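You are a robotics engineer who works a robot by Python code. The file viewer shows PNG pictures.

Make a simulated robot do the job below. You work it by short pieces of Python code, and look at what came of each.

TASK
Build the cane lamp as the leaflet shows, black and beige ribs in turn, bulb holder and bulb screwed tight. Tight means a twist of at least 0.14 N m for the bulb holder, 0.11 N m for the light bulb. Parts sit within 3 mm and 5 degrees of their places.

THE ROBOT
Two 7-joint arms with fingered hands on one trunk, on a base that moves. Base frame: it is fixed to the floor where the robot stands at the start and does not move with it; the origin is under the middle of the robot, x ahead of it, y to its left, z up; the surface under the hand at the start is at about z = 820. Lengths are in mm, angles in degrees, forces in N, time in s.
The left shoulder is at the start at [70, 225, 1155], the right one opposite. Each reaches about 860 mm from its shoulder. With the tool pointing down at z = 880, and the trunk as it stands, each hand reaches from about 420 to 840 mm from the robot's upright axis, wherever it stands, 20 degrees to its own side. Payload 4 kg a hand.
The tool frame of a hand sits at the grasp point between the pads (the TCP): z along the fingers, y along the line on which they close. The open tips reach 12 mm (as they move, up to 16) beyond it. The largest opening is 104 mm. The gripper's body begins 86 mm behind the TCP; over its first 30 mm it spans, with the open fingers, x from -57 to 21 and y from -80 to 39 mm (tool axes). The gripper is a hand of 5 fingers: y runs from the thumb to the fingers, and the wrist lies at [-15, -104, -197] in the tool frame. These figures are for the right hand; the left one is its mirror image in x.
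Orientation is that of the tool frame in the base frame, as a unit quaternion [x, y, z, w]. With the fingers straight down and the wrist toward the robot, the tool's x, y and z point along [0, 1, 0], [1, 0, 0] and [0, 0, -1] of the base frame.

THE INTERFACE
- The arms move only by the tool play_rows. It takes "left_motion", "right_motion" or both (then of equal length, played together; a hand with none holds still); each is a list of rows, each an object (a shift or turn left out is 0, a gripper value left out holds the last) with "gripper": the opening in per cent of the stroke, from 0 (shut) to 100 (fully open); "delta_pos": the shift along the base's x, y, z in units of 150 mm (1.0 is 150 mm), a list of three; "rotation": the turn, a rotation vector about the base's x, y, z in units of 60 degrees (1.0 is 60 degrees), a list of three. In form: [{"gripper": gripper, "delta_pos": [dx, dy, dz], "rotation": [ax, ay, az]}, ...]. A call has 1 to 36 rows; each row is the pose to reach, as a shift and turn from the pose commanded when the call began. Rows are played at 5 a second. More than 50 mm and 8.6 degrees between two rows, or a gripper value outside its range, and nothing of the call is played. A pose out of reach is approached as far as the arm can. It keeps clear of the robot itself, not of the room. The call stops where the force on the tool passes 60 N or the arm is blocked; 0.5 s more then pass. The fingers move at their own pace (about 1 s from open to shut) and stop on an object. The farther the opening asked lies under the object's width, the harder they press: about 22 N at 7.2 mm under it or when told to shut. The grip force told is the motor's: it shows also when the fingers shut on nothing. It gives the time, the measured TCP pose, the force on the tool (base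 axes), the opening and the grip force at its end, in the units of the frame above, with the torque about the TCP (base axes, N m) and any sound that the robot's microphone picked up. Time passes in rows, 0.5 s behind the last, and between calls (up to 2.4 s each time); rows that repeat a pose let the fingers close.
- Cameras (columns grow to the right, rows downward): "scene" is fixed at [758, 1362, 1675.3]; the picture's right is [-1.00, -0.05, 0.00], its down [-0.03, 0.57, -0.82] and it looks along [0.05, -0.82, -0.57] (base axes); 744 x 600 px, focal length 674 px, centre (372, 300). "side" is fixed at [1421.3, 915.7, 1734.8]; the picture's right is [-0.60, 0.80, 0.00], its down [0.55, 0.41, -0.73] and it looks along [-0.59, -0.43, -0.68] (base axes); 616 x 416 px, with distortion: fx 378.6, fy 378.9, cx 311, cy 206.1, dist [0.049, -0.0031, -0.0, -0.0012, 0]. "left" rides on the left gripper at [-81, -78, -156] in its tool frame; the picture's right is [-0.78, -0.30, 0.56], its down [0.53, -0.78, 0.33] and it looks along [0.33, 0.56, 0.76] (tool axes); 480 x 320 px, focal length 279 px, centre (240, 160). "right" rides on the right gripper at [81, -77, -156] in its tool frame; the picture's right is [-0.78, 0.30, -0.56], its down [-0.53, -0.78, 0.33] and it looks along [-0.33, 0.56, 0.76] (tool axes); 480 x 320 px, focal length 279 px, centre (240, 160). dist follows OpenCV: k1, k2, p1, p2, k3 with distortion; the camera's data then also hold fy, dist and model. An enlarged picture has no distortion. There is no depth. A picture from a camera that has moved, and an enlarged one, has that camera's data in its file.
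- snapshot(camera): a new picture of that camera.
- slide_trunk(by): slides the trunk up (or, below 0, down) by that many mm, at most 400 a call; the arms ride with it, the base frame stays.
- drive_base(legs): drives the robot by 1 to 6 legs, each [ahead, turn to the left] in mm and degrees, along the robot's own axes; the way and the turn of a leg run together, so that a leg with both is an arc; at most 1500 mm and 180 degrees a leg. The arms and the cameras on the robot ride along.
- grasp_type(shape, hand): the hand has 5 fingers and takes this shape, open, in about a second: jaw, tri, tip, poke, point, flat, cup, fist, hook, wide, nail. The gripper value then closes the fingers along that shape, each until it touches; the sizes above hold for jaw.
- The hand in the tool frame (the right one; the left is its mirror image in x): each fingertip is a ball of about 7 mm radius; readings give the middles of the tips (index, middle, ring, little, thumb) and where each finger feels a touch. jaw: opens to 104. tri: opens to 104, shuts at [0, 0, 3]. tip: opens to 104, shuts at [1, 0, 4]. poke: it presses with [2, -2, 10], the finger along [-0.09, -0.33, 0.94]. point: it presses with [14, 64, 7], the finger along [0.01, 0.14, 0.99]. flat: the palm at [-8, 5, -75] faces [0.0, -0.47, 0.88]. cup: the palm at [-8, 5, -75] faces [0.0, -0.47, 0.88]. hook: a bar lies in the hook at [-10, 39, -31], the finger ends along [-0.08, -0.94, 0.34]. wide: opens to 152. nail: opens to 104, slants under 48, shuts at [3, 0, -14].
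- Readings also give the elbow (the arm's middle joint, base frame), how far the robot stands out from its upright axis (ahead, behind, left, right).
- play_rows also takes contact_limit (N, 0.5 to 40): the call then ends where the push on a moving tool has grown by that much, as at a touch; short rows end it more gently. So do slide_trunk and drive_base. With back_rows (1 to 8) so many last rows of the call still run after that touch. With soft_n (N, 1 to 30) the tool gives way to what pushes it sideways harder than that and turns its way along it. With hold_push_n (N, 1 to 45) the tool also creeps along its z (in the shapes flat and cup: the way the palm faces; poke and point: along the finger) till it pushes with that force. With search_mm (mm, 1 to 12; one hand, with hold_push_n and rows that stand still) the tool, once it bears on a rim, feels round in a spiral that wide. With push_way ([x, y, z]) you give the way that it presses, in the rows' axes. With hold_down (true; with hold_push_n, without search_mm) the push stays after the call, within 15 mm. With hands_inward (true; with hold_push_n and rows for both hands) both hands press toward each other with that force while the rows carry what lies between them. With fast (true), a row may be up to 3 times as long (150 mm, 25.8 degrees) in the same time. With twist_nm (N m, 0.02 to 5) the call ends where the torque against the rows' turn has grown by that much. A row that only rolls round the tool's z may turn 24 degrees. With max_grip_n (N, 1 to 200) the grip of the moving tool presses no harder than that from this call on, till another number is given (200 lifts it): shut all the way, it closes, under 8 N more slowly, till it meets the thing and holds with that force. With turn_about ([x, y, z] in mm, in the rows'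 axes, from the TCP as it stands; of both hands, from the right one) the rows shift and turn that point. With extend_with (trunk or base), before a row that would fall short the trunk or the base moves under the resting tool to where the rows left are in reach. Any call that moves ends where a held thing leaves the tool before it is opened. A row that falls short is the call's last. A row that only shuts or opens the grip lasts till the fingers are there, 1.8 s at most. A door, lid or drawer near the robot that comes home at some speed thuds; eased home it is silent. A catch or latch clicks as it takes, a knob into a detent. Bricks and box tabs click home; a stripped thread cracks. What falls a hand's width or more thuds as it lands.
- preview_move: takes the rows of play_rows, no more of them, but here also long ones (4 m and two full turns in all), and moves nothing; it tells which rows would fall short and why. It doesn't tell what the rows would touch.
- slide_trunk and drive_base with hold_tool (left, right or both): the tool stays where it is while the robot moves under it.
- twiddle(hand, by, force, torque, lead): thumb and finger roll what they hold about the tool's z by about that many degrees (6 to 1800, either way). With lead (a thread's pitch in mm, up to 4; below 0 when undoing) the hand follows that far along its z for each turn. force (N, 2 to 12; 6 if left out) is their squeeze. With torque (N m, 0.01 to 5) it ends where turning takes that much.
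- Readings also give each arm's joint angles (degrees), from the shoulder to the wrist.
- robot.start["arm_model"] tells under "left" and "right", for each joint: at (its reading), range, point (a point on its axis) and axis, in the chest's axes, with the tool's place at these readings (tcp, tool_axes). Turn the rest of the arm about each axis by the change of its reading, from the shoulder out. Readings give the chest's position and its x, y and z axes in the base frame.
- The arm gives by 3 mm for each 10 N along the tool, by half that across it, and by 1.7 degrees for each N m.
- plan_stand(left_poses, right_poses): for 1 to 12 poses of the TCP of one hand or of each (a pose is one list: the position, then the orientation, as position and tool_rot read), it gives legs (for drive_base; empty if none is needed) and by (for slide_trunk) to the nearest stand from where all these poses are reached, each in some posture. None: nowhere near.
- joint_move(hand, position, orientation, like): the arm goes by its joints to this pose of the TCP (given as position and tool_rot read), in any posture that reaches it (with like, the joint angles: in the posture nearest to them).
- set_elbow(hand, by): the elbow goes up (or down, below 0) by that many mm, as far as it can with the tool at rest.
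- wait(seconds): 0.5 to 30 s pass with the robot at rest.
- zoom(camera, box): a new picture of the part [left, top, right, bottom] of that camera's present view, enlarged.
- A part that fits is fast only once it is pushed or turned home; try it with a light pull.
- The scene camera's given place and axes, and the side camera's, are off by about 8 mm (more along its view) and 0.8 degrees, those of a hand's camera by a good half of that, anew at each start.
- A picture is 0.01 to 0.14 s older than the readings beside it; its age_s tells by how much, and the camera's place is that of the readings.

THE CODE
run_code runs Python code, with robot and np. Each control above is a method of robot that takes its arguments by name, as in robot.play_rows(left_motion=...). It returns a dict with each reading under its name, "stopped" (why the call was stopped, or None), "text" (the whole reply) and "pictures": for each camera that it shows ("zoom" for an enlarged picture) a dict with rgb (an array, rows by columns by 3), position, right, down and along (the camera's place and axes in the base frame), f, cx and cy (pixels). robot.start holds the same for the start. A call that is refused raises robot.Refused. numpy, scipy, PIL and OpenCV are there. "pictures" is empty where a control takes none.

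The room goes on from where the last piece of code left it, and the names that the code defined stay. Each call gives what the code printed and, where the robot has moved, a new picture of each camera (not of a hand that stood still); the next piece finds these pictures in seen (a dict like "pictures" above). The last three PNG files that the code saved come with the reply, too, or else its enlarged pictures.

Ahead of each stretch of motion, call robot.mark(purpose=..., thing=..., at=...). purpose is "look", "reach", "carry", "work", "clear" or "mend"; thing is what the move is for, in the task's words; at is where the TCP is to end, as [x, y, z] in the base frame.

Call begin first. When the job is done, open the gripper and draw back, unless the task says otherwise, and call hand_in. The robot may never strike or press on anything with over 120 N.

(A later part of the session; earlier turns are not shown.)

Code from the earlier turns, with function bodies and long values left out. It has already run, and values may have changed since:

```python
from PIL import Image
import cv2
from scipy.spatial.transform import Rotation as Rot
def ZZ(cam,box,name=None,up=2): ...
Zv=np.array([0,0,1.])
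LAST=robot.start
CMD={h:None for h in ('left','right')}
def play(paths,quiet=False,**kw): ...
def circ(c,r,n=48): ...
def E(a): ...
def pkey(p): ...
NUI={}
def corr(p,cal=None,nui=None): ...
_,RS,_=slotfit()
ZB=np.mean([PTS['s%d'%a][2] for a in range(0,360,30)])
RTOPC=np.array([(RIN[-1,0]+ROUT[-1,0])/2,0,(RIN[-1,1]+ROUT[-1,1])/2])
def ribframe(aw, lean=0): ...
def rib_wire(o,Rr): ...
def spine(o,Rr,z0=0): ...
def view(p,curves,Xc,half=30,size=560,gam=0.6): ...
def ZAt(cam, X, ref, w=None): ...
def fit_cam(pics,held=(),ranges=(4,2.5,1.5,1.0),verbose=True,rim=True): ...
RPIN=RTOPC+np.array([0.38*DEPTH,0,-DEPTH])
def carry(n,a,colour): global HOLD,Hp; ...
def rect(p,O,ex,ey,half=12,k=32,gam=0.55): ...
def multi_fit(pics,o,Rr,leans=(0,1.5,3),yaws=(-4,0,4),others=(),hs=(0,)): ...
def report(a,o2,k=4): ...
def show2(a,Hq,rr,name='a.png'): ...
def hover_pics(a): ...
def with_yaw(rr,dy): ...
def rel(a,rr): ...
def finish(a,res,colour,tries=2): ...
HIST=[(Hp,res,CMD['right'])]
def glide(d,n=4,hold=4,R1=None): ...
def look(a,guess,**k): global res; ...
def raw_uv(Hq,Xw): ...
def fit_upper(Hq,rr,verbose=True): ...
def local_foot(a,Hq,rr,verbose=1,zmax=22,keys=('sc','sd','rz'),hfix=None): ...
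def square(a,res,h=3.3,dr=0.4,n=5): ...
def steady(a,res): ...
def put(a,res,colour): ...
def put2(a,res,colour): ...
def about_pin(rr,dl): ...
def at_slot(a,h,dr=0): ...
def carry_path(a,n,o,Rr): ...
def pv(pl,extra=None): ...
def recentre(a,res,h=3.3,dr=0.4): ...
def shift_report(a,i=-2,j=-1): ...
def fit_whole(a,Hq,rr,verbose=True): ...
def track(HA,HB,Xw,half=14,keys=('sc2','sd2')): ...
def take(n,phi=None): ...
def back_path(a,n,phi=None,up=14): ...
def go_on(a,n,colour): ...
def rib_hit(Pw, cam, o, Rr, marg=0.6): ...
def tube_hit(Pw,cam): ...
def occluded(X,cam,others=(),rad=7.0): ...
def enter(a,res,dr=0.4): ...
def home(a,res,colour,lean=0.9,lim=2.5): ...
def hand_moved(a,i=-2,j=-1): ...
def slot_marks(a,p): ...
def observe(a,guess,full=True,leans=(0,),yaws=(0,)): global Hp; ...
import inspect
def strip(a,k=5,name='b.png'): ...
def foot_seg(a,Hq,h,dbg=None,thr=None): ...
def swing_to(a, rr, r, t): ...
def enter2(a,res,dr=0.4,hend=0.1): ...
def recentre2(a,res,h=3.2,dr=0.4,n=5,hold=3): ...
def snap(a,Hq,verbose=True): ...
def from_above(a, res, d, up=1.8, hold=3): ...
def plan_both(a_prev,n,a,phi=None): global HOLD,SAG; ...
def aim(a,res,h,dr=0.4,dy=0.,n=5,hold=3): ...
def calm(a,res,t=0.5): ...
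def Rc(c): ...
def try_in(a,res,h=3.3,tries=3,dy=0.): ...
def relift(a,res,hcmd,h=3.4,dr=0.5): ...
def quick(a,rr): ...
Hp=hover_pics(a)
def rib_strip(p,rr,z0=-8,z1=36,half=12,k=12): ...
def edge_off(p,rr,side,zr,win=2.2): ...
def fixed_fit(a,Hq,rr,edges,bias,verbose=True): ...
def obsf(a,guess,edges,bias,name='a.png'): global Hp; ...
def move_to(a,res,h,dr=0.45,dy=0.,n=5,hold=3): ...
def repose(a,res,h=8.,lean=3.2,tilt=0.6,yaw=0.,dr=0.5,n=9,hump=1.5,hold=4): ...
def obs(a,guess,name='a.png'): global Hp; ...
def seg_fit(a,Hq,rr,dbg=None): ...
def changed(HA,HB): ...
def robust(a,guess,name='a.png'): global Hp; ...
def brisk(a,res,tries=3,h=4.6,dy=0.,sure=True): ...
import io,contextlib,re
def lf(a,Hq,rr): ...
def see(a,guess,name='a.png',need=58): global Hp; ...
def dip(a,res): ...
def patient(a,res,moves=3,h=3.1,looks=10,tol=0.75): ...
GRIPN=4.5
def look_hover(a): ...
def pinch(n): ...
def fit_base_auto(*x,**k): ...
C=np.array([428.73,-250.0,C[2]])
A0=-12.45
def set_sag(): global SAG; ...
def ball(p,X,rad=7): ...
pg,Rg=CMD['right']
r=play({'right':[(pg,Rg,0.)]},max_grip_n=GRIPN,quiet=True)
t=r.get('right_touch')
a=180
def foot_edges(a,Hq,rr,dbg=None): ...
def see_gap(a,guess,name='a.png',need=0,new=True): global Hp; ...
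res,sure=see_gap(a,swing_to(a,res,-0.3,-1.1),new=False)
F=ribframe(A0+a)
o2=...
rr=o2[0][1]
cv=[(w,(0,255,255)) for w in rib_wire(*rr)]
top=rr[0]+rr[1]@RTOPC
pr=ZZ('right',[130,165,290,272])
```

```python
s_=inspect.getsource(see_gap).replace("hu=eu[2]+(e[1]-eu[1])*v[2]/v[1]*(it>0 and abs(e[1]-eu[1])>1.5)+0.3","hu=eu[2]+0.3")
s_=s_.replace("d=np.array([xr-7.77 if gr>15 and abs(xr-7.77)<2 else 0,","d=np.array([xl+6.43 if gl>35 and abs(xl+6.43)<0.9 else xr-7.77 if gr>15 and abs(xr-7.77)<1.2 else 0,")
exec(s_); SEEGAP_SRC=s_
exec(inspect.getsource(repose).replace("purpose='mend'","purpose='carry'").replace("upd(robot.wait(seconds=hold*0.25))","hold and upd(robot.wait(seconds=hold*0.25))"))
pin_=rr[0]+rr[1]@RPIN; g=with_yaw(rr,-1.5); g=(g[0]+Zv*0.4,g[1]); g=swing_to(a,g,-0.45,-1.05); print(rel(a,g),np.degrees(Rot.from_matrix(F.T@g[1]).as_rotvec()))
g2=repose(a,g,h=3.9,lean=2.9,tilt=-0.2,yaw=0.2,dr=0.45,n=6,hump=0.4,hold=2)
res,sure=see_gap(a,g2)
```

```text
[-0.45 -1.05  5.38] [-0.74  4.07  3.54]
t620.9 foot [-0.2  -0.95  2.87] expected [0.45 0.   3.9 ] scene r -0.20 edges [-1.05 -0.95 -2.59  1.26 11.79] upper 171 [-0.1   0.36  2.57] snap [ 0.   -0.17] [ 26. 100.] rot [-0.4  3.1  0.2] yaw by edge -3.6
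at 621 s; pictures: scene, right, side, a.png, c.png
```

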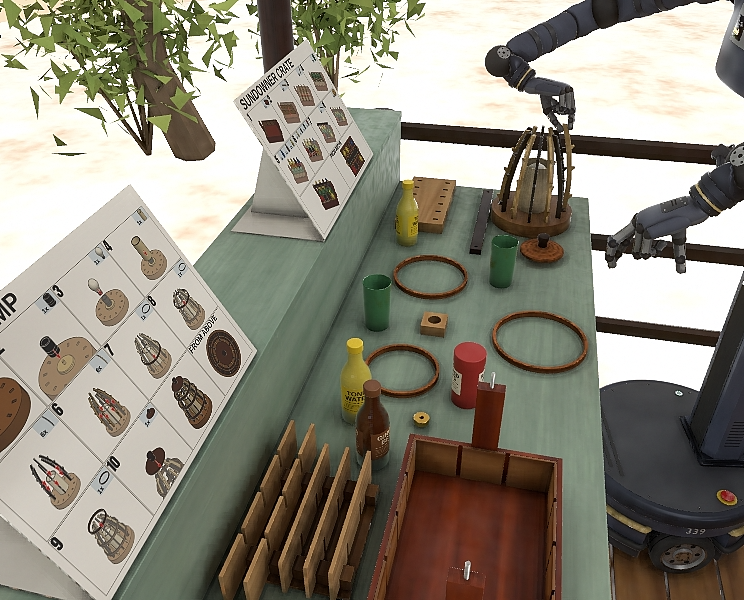

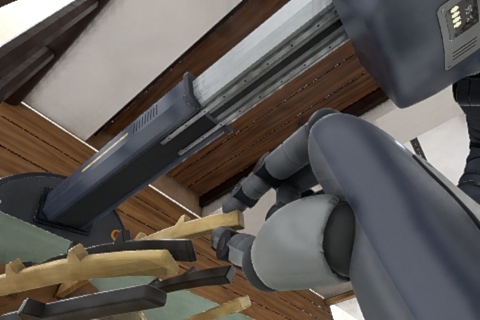

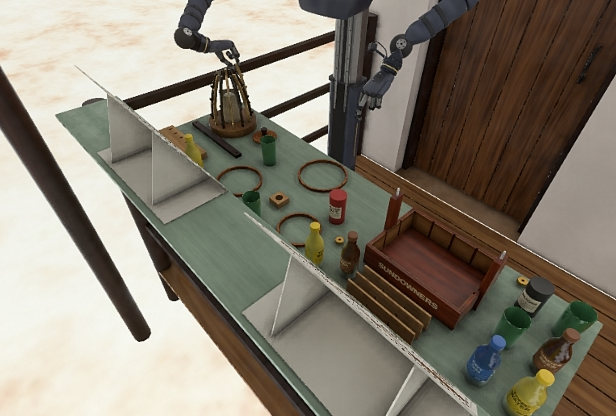

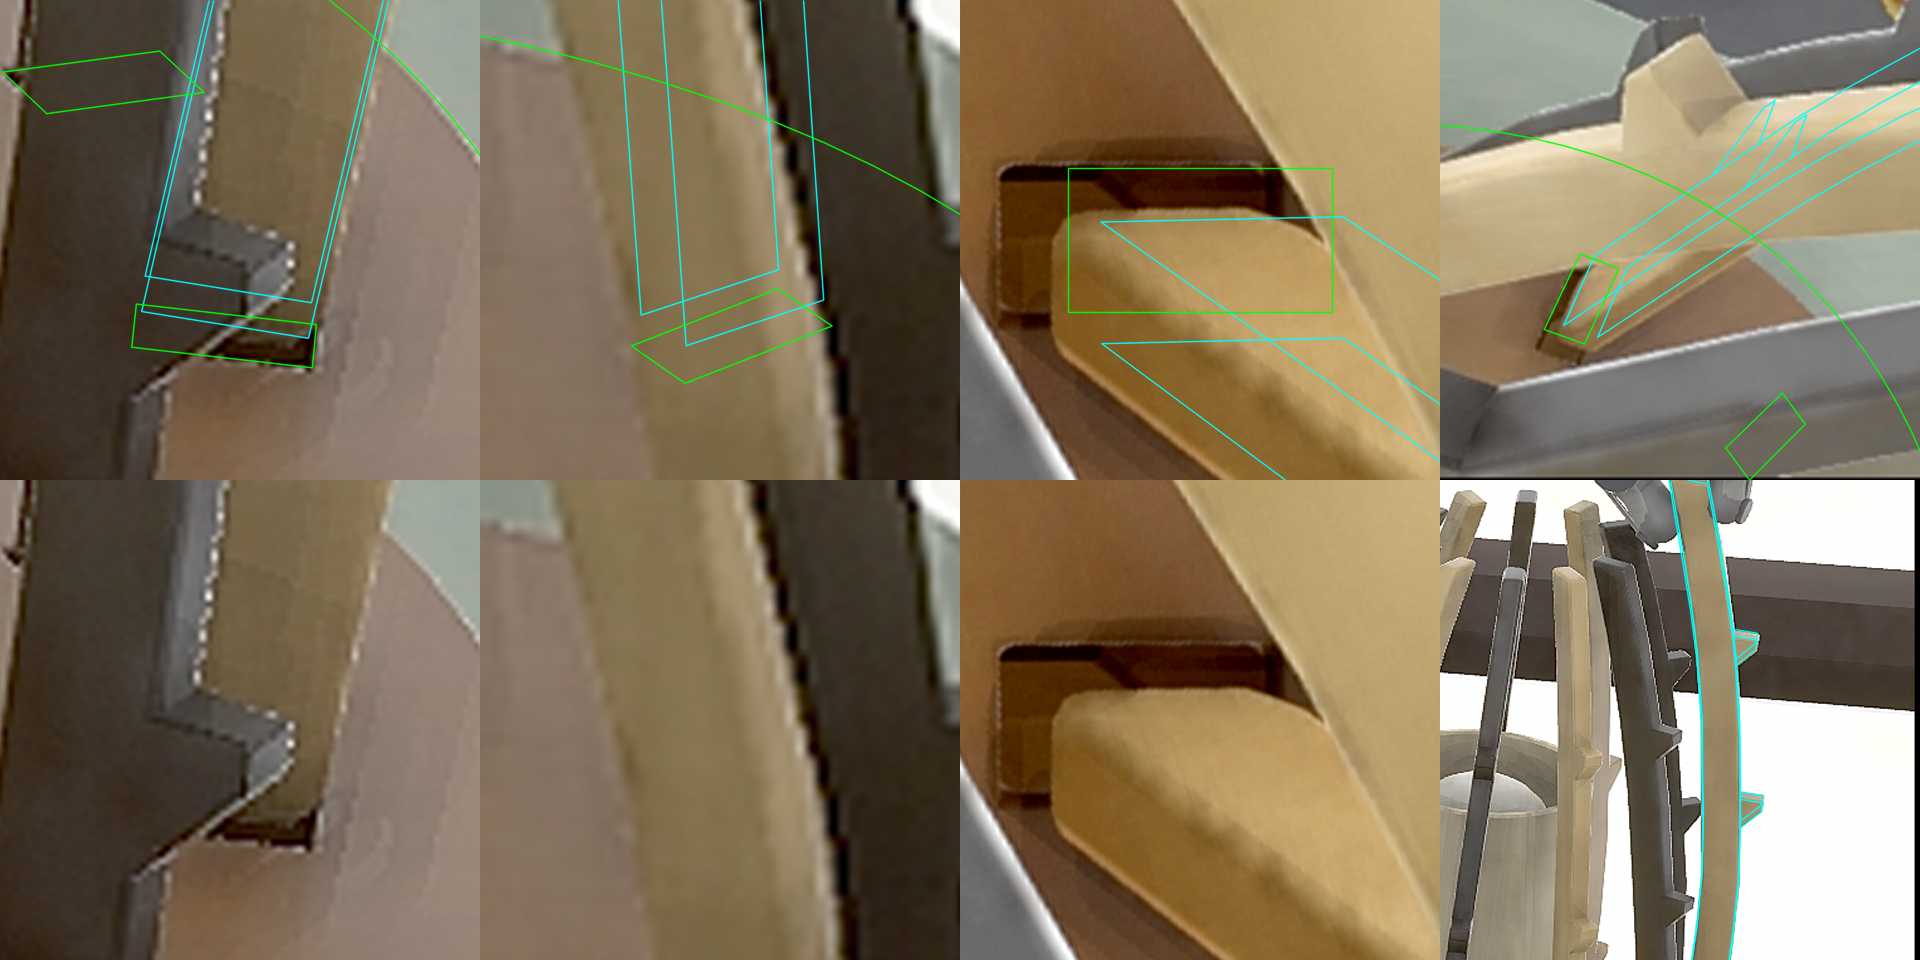

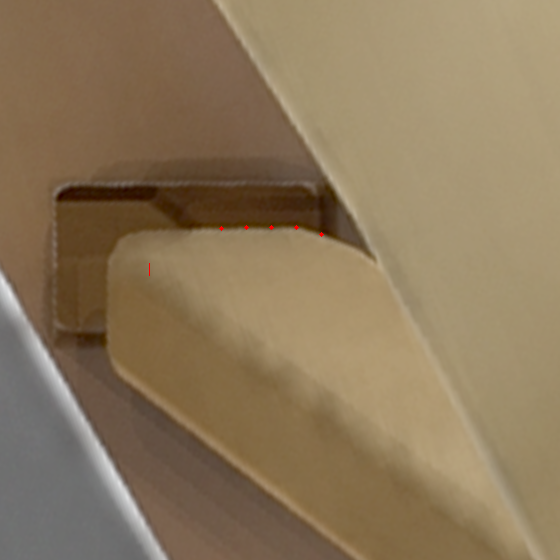

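```python
def rect_slot(a,Hq): return rect(Hq['rz'],C+E(A0+a)*RS,E(A0+a),E(A0+a+90),half=14,k=20)
def shift_cam(a,Hq,d):
    p=Hq['rz']; corr(p); key=pkey(p); NUI[key]=NUI.get(key,np.zeros(6)).copy(); NUI[key][:3]-=p['R'].T@(ribframe(A0+a)@np.array([d[0],d[1],0]))
shift_cam(a,Hp,(-3.45,0)); print(np.round(slot_marks(a,Hp['rz']),2))
ye,gy,xl,gl,xr,gr=slot_marks(a,Hp['rz']); shift_cam(a,Hp,(xl+6.43 if abs(xl+6.43)<0.6 else 0,ye-3.68 if abs(ye-3.68)<0.6 else 0))
TPL=rect_slot(a,Hp)[165:225,115:260].copy()
def tsnap(a,Hq):
    g=lambda x:cv2.GaussianBlur(x.astype(np.float32),(0,0),1.2)
    m=cv2.matchTemplate(g(rect_slot(a,Hq)[40:360,:400]),g(TPL),cv2.TM_CCOEFF_NORMED); j,i=np.unravel_index(m.argmax(),m.shape)
    d=((i-115)/20,-(j+40-165)/20); shift_cam(a,Hq,d); return np.array([d[0],d[1],0]),m.max()
s_=SEEGAP_SRC; i0=s_.index("    ye,gy,xl"); i1=s_.index("    rr=guess")
s_=s_[:i0]+"    d,gy=tsnap(a,Hp); gy*=100; gr=0\n"+s_[i1:]; s_=s_.replace("gy>25","gy>75"); exec(s_); SEEGAP2=s_
res,sure=see_gap(a,res,new=False)
_see=see; see=see_gap
res,ok=patient(a,res,moves=2,looks=6,tol=1.0); print(ok); strip(a,4)
```

```text
[  3.68  32.49  -6.47  72.32   7.68 100.76]
t620.9 foot [ 0.06 -0.89  2.93] expected [-0.2  -0.95  2.87] scene r -0.18 edges [ 0.31 -0.89  1.23  5.91  6.73] upper 171 [-0.1   0.29  2.6 ] snap [0. 0.] [100.   0.] rot [-0.4  3.   0.2] yaw by edge 0.2
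t621.5 foot [-0.08 -0.82  3.  ] expected [ 0.06 -0.89  2.93] scene r -0.32 edges [ 0.16 -0.82  1.48  5.72  6.94] upper 167 [-0.23  0.09  2.67] snap [-5.    1.85] [99.  0.] rot [-0.4  3.   0.2] yaw by edge 0.5
dip F [-0.4, -0.6, -0.9]
t622.6 foot [-0.37 -2.57  0.17] expected [ 0.2 -0.   0.3] scene r -0.37 edges [-1.55 -2.57 -0.89  1.12  7.23] upper 154 [-0.2   1.23 -0.13] snap [2.8  1.75] [86.  0.] rot [-1.1  3.2  0.1] yaw by edge -1.9
True
at 623 s; pictures: scene, side, a.png, c.png, b.png
```

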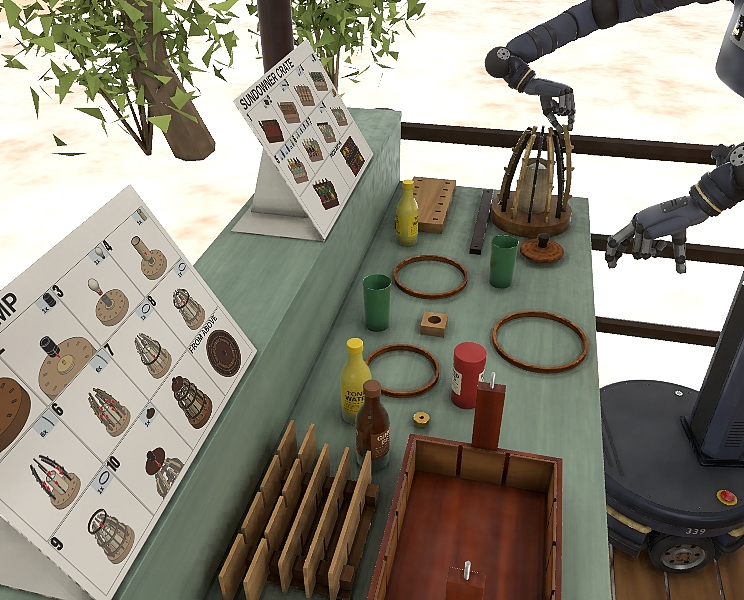

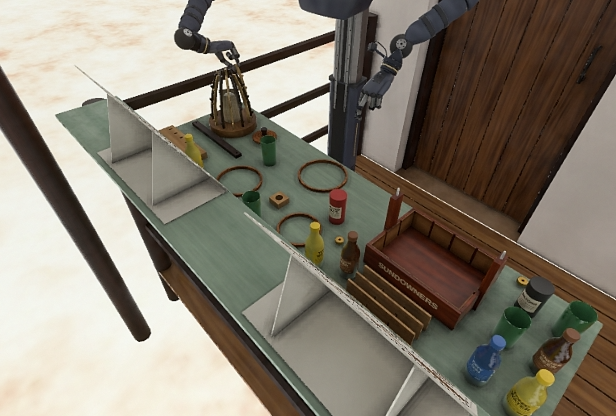

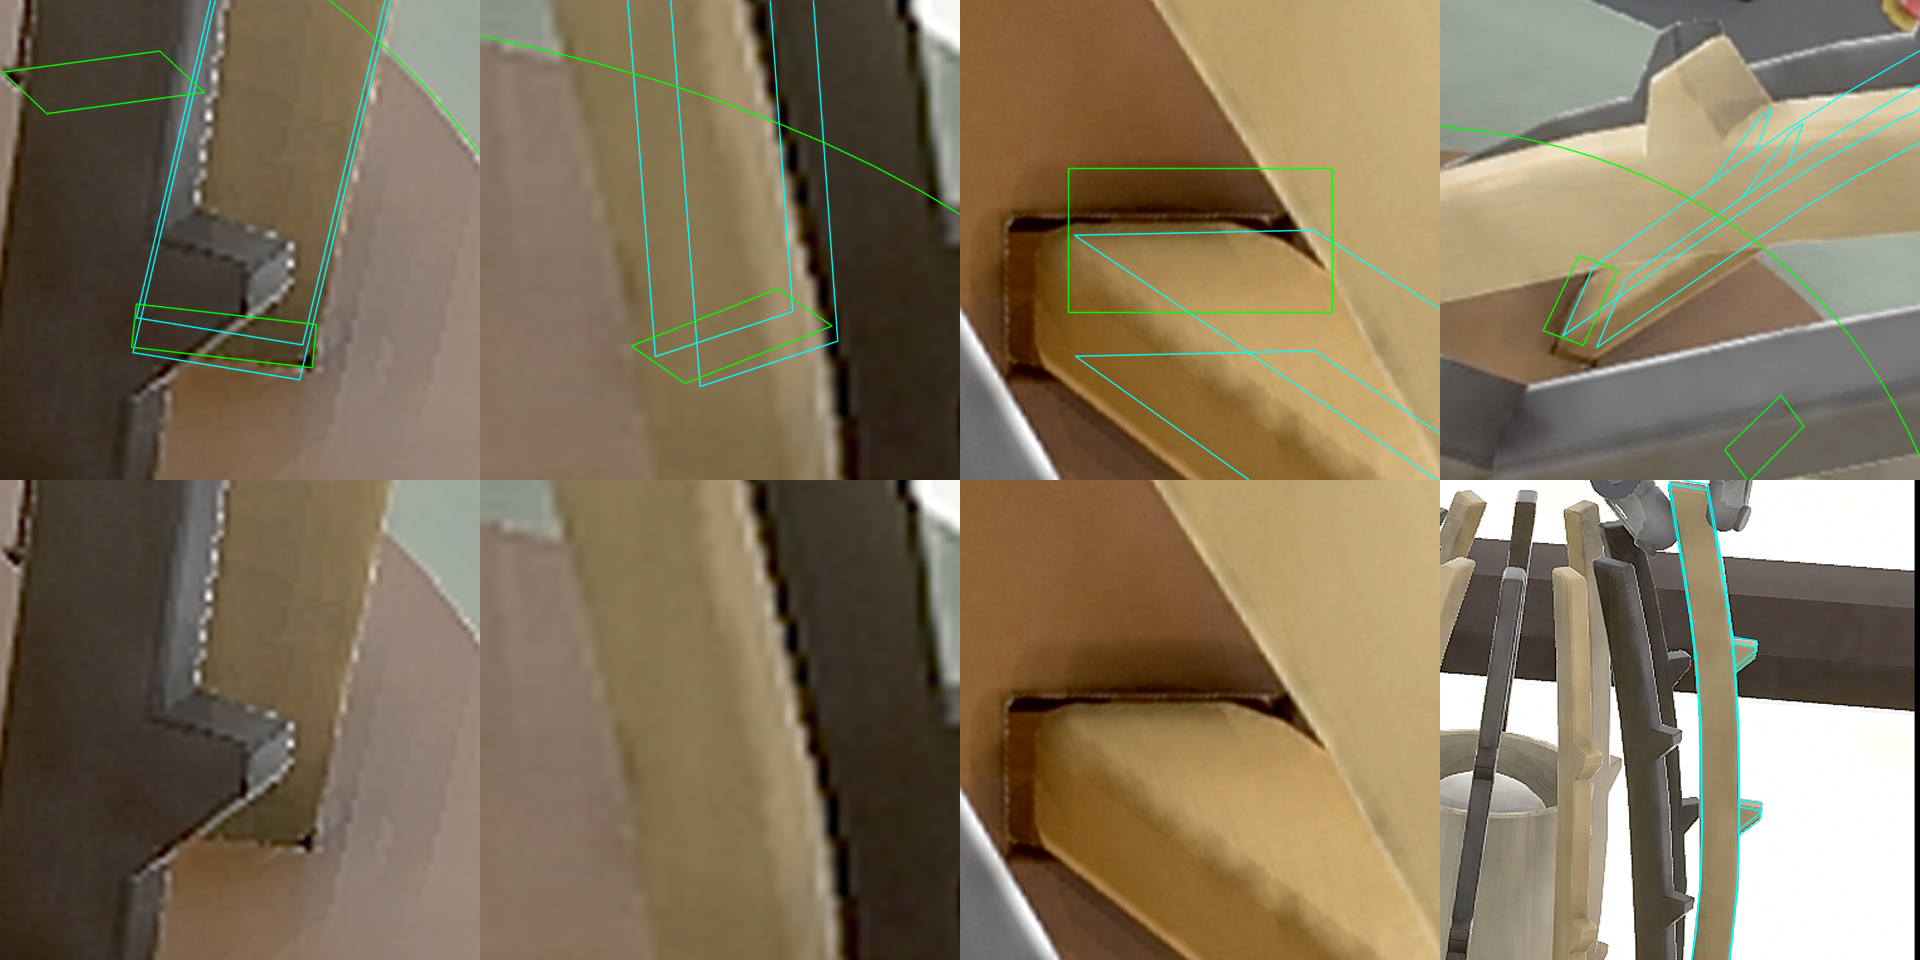

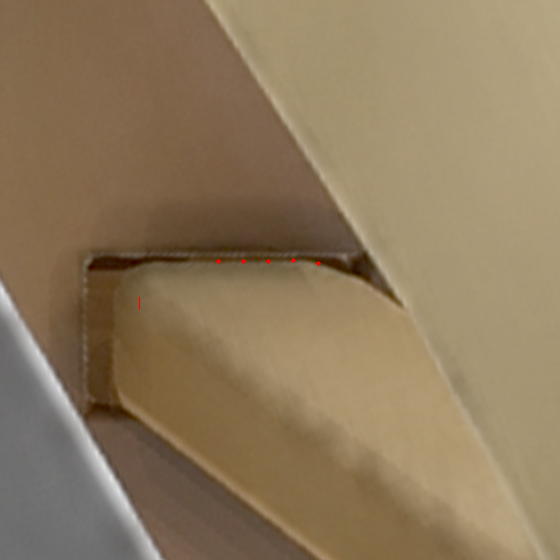

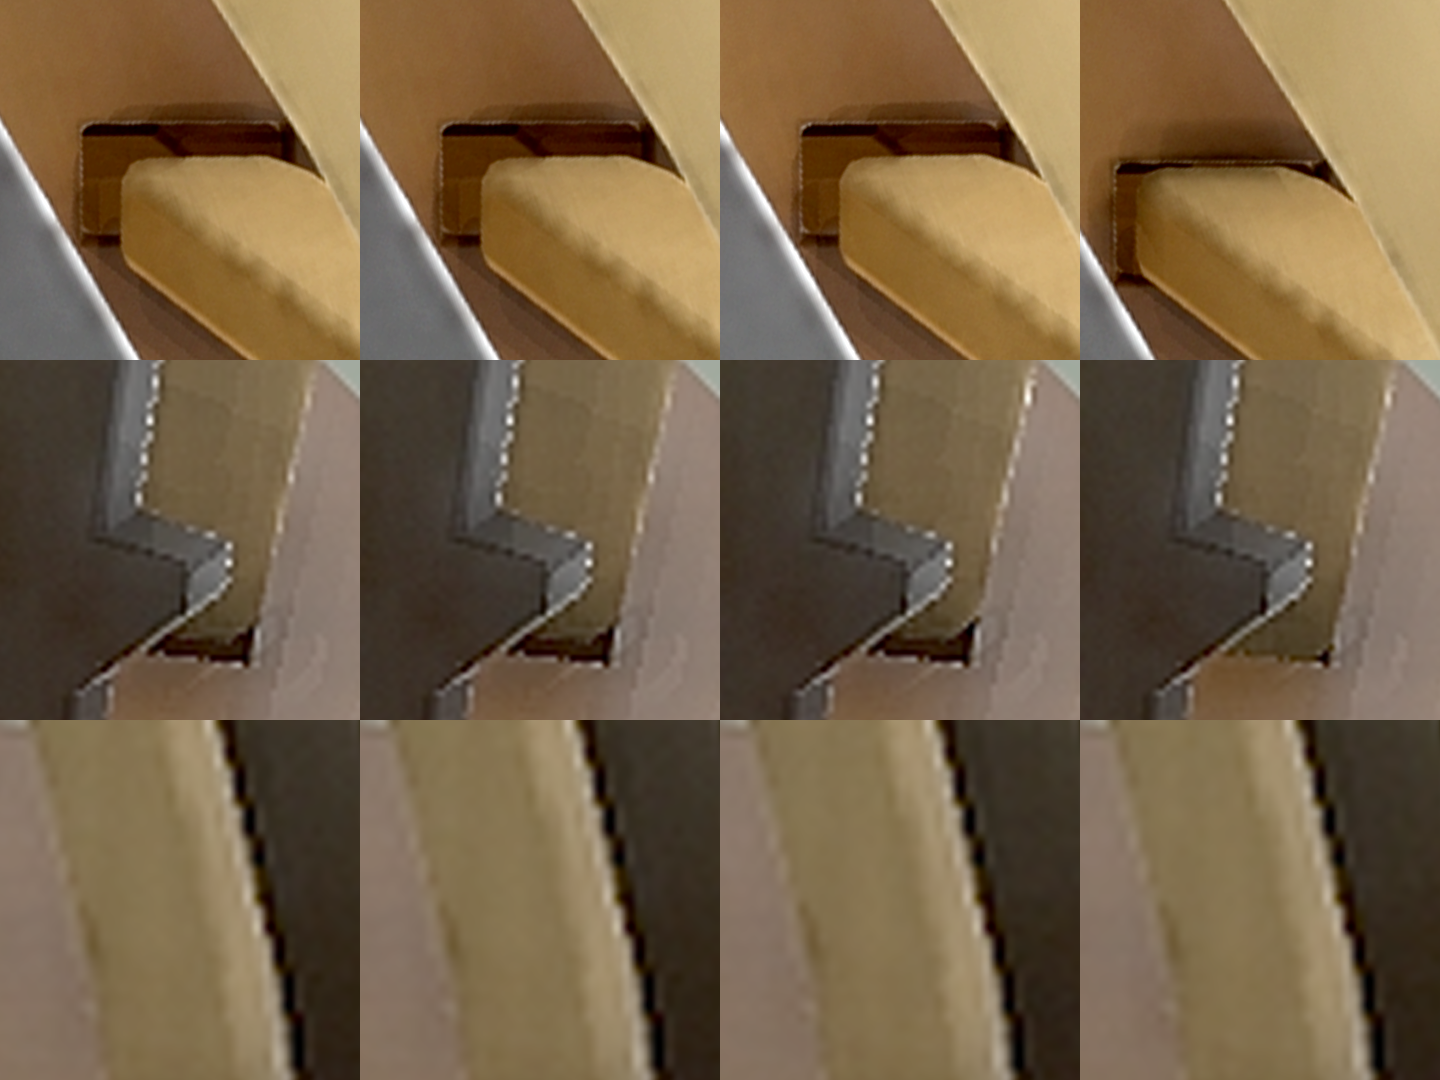

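```python
see=_see
res=swing_to(a,res,0.0,0.05); print(rel(a,res),np.degrees(Rot.from_matrix(F.T@res[1]).as_rotvec()))
print(home(a,res,'beige'))
```

```text
[-0.    0.05  0.18] [-0.41  3.09  0.17]
STOPPED: stopped in row 15 (right hand): the force on the tool changed by as much as was asked; the commanded pose now lies on the row's line, as far along as the tool got
t626.0 right [ 392.4 -242.6 1054.7] err [0. 0. 0.] [0. 0. 0.] F [-0.3, 0.1, 2.0] M [0.03, 0.03, 0.01] w 3.8 gf 4.4 q [  59   40  -83   64  125 -113 -141] elb [ 298 -422 1296]
    right_touch: [[0.9, 6.5, 5.0], -, -, -, [0.7, -5.9, 3.0]]
    right joints allow a turn about the tool's z of: [300.0, -30.0]
    stopped in row 15 (right hand): the force on the tool changed by as much as was asked; the commanded pose now lies on the row's line, as far along as the tool got
foot height by the readings -21.1
True
at 626 s; pictures: scene, right, side, b.png
```

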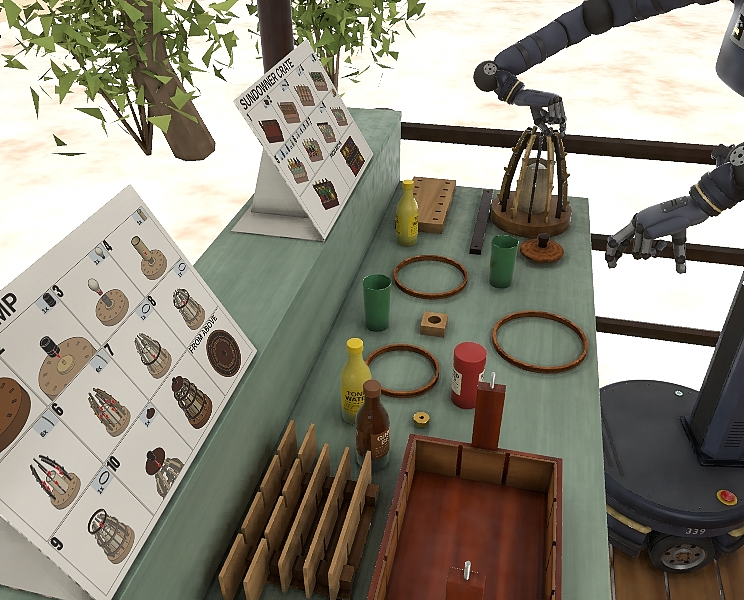

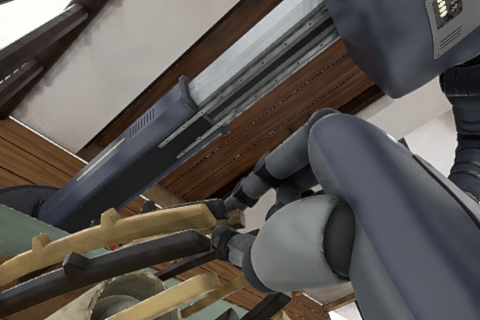

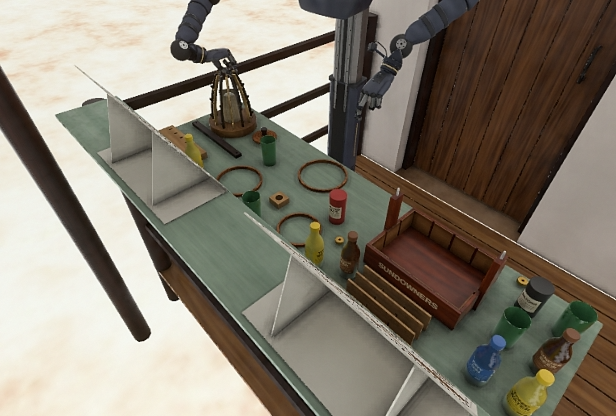

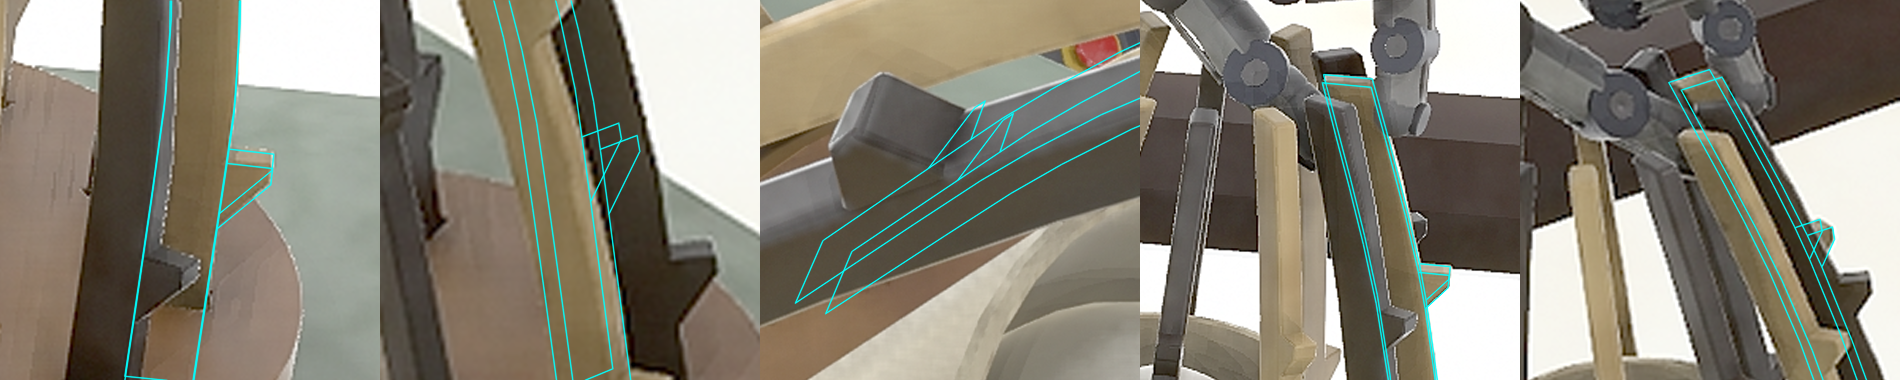

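```python
sc=ZZ('scene',[0,0,744,600],'sc.png',2)
sd=ZZ('side',[0,0,616,416],'sd.png',2)
```

```text
at 626 s; pictures: sc.png, sd.png
```

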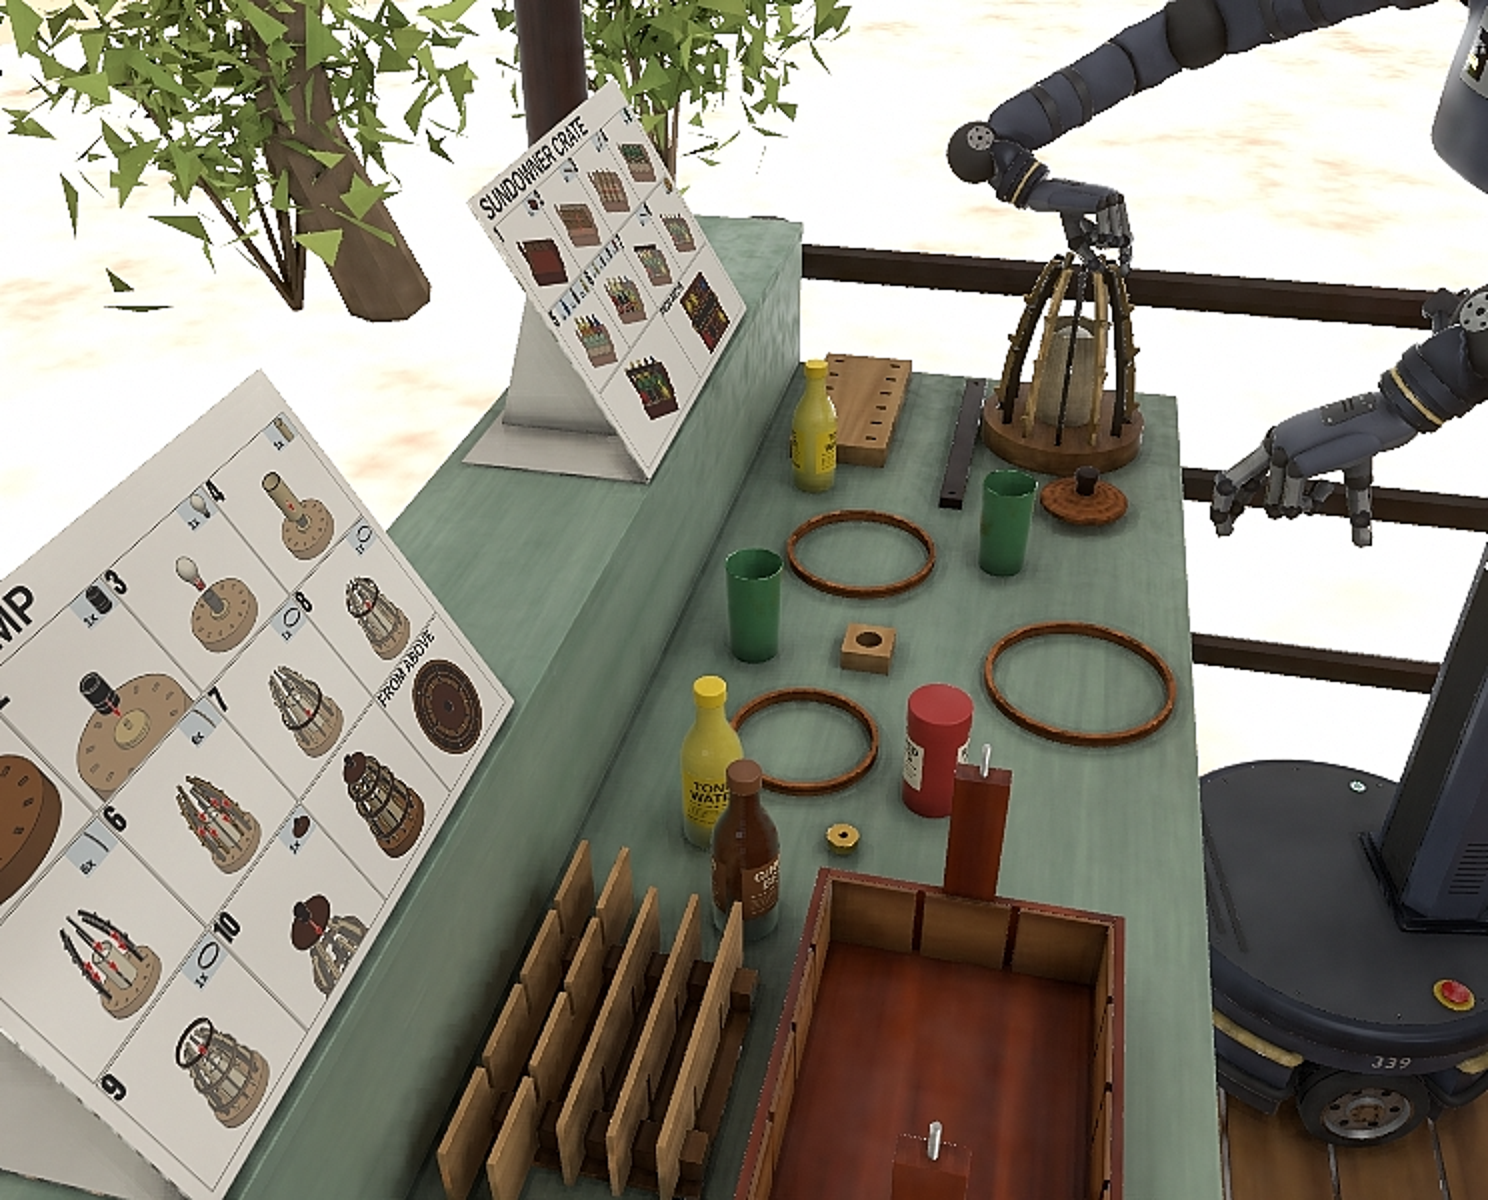

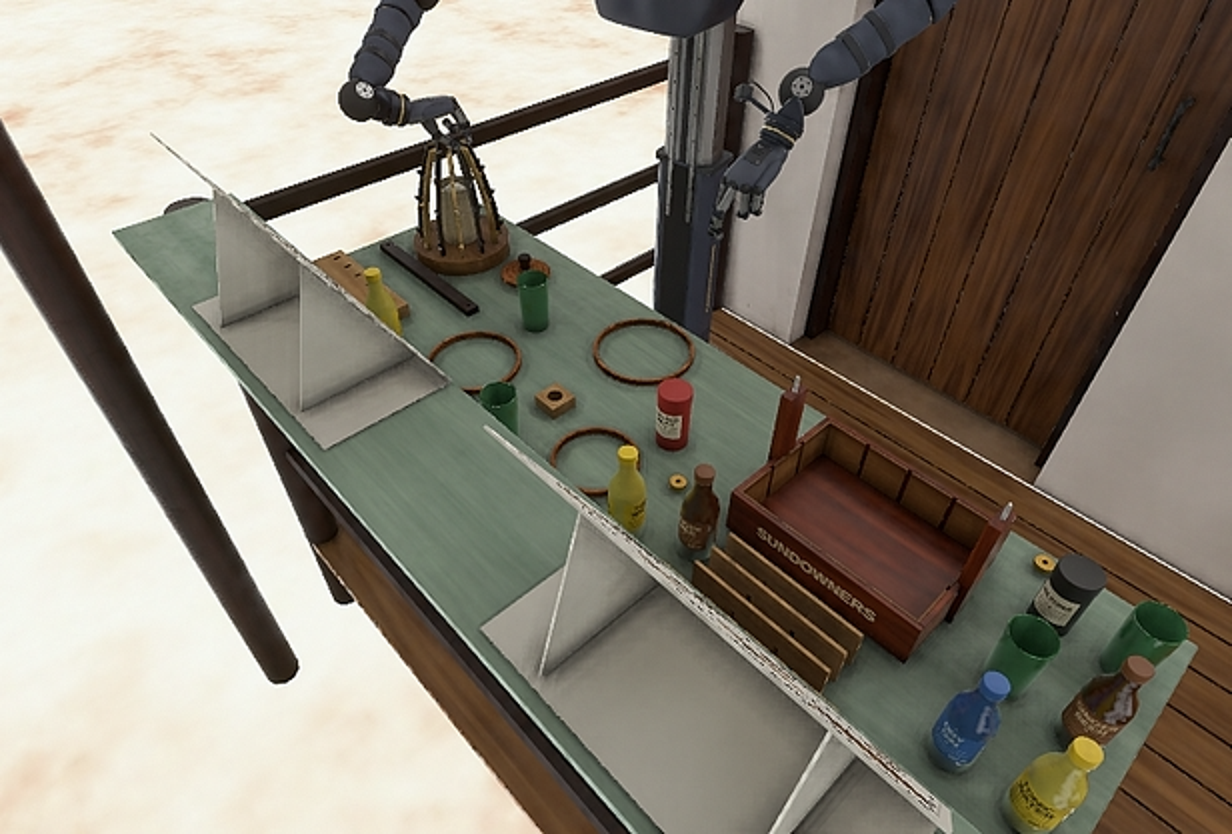

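```python
ZT=819.5
RING={'L':dict(c=np.array([481,281.]),ro=94,ri=88),'M':dict(c=np.array([696,48.]),ro=84.5,ri=78.5),'S':dict(c=np.array([757.5,381.]),ro=72,ri=66)}
RP={}
ims=[]
for k,r in RING.items():
    X=np.array([*r['c'],ZT+6])
    a=ZAt('scene',X,sc); b=ZAt('side',X,sd)
    RP[k]=(a,b)
    row=[]
    for p in (a,b):
        cur=[(circ([*r['c'],ZT+12],r['ro']),(0,255,255)),(circ([*r['c'],ZT+12],r['ri']),(0,255,255)),(circ([*r['c'],ZT],r['ro']),(255,0,255))]
        row.append(view(p,cur,X,half=105,size=900))
    Image.fromarray(np.hstack(row)).save(f'ring{k}.png')
```

```text
at 626 s; pictures: ringL.png, ringM.png, ringS.png
```

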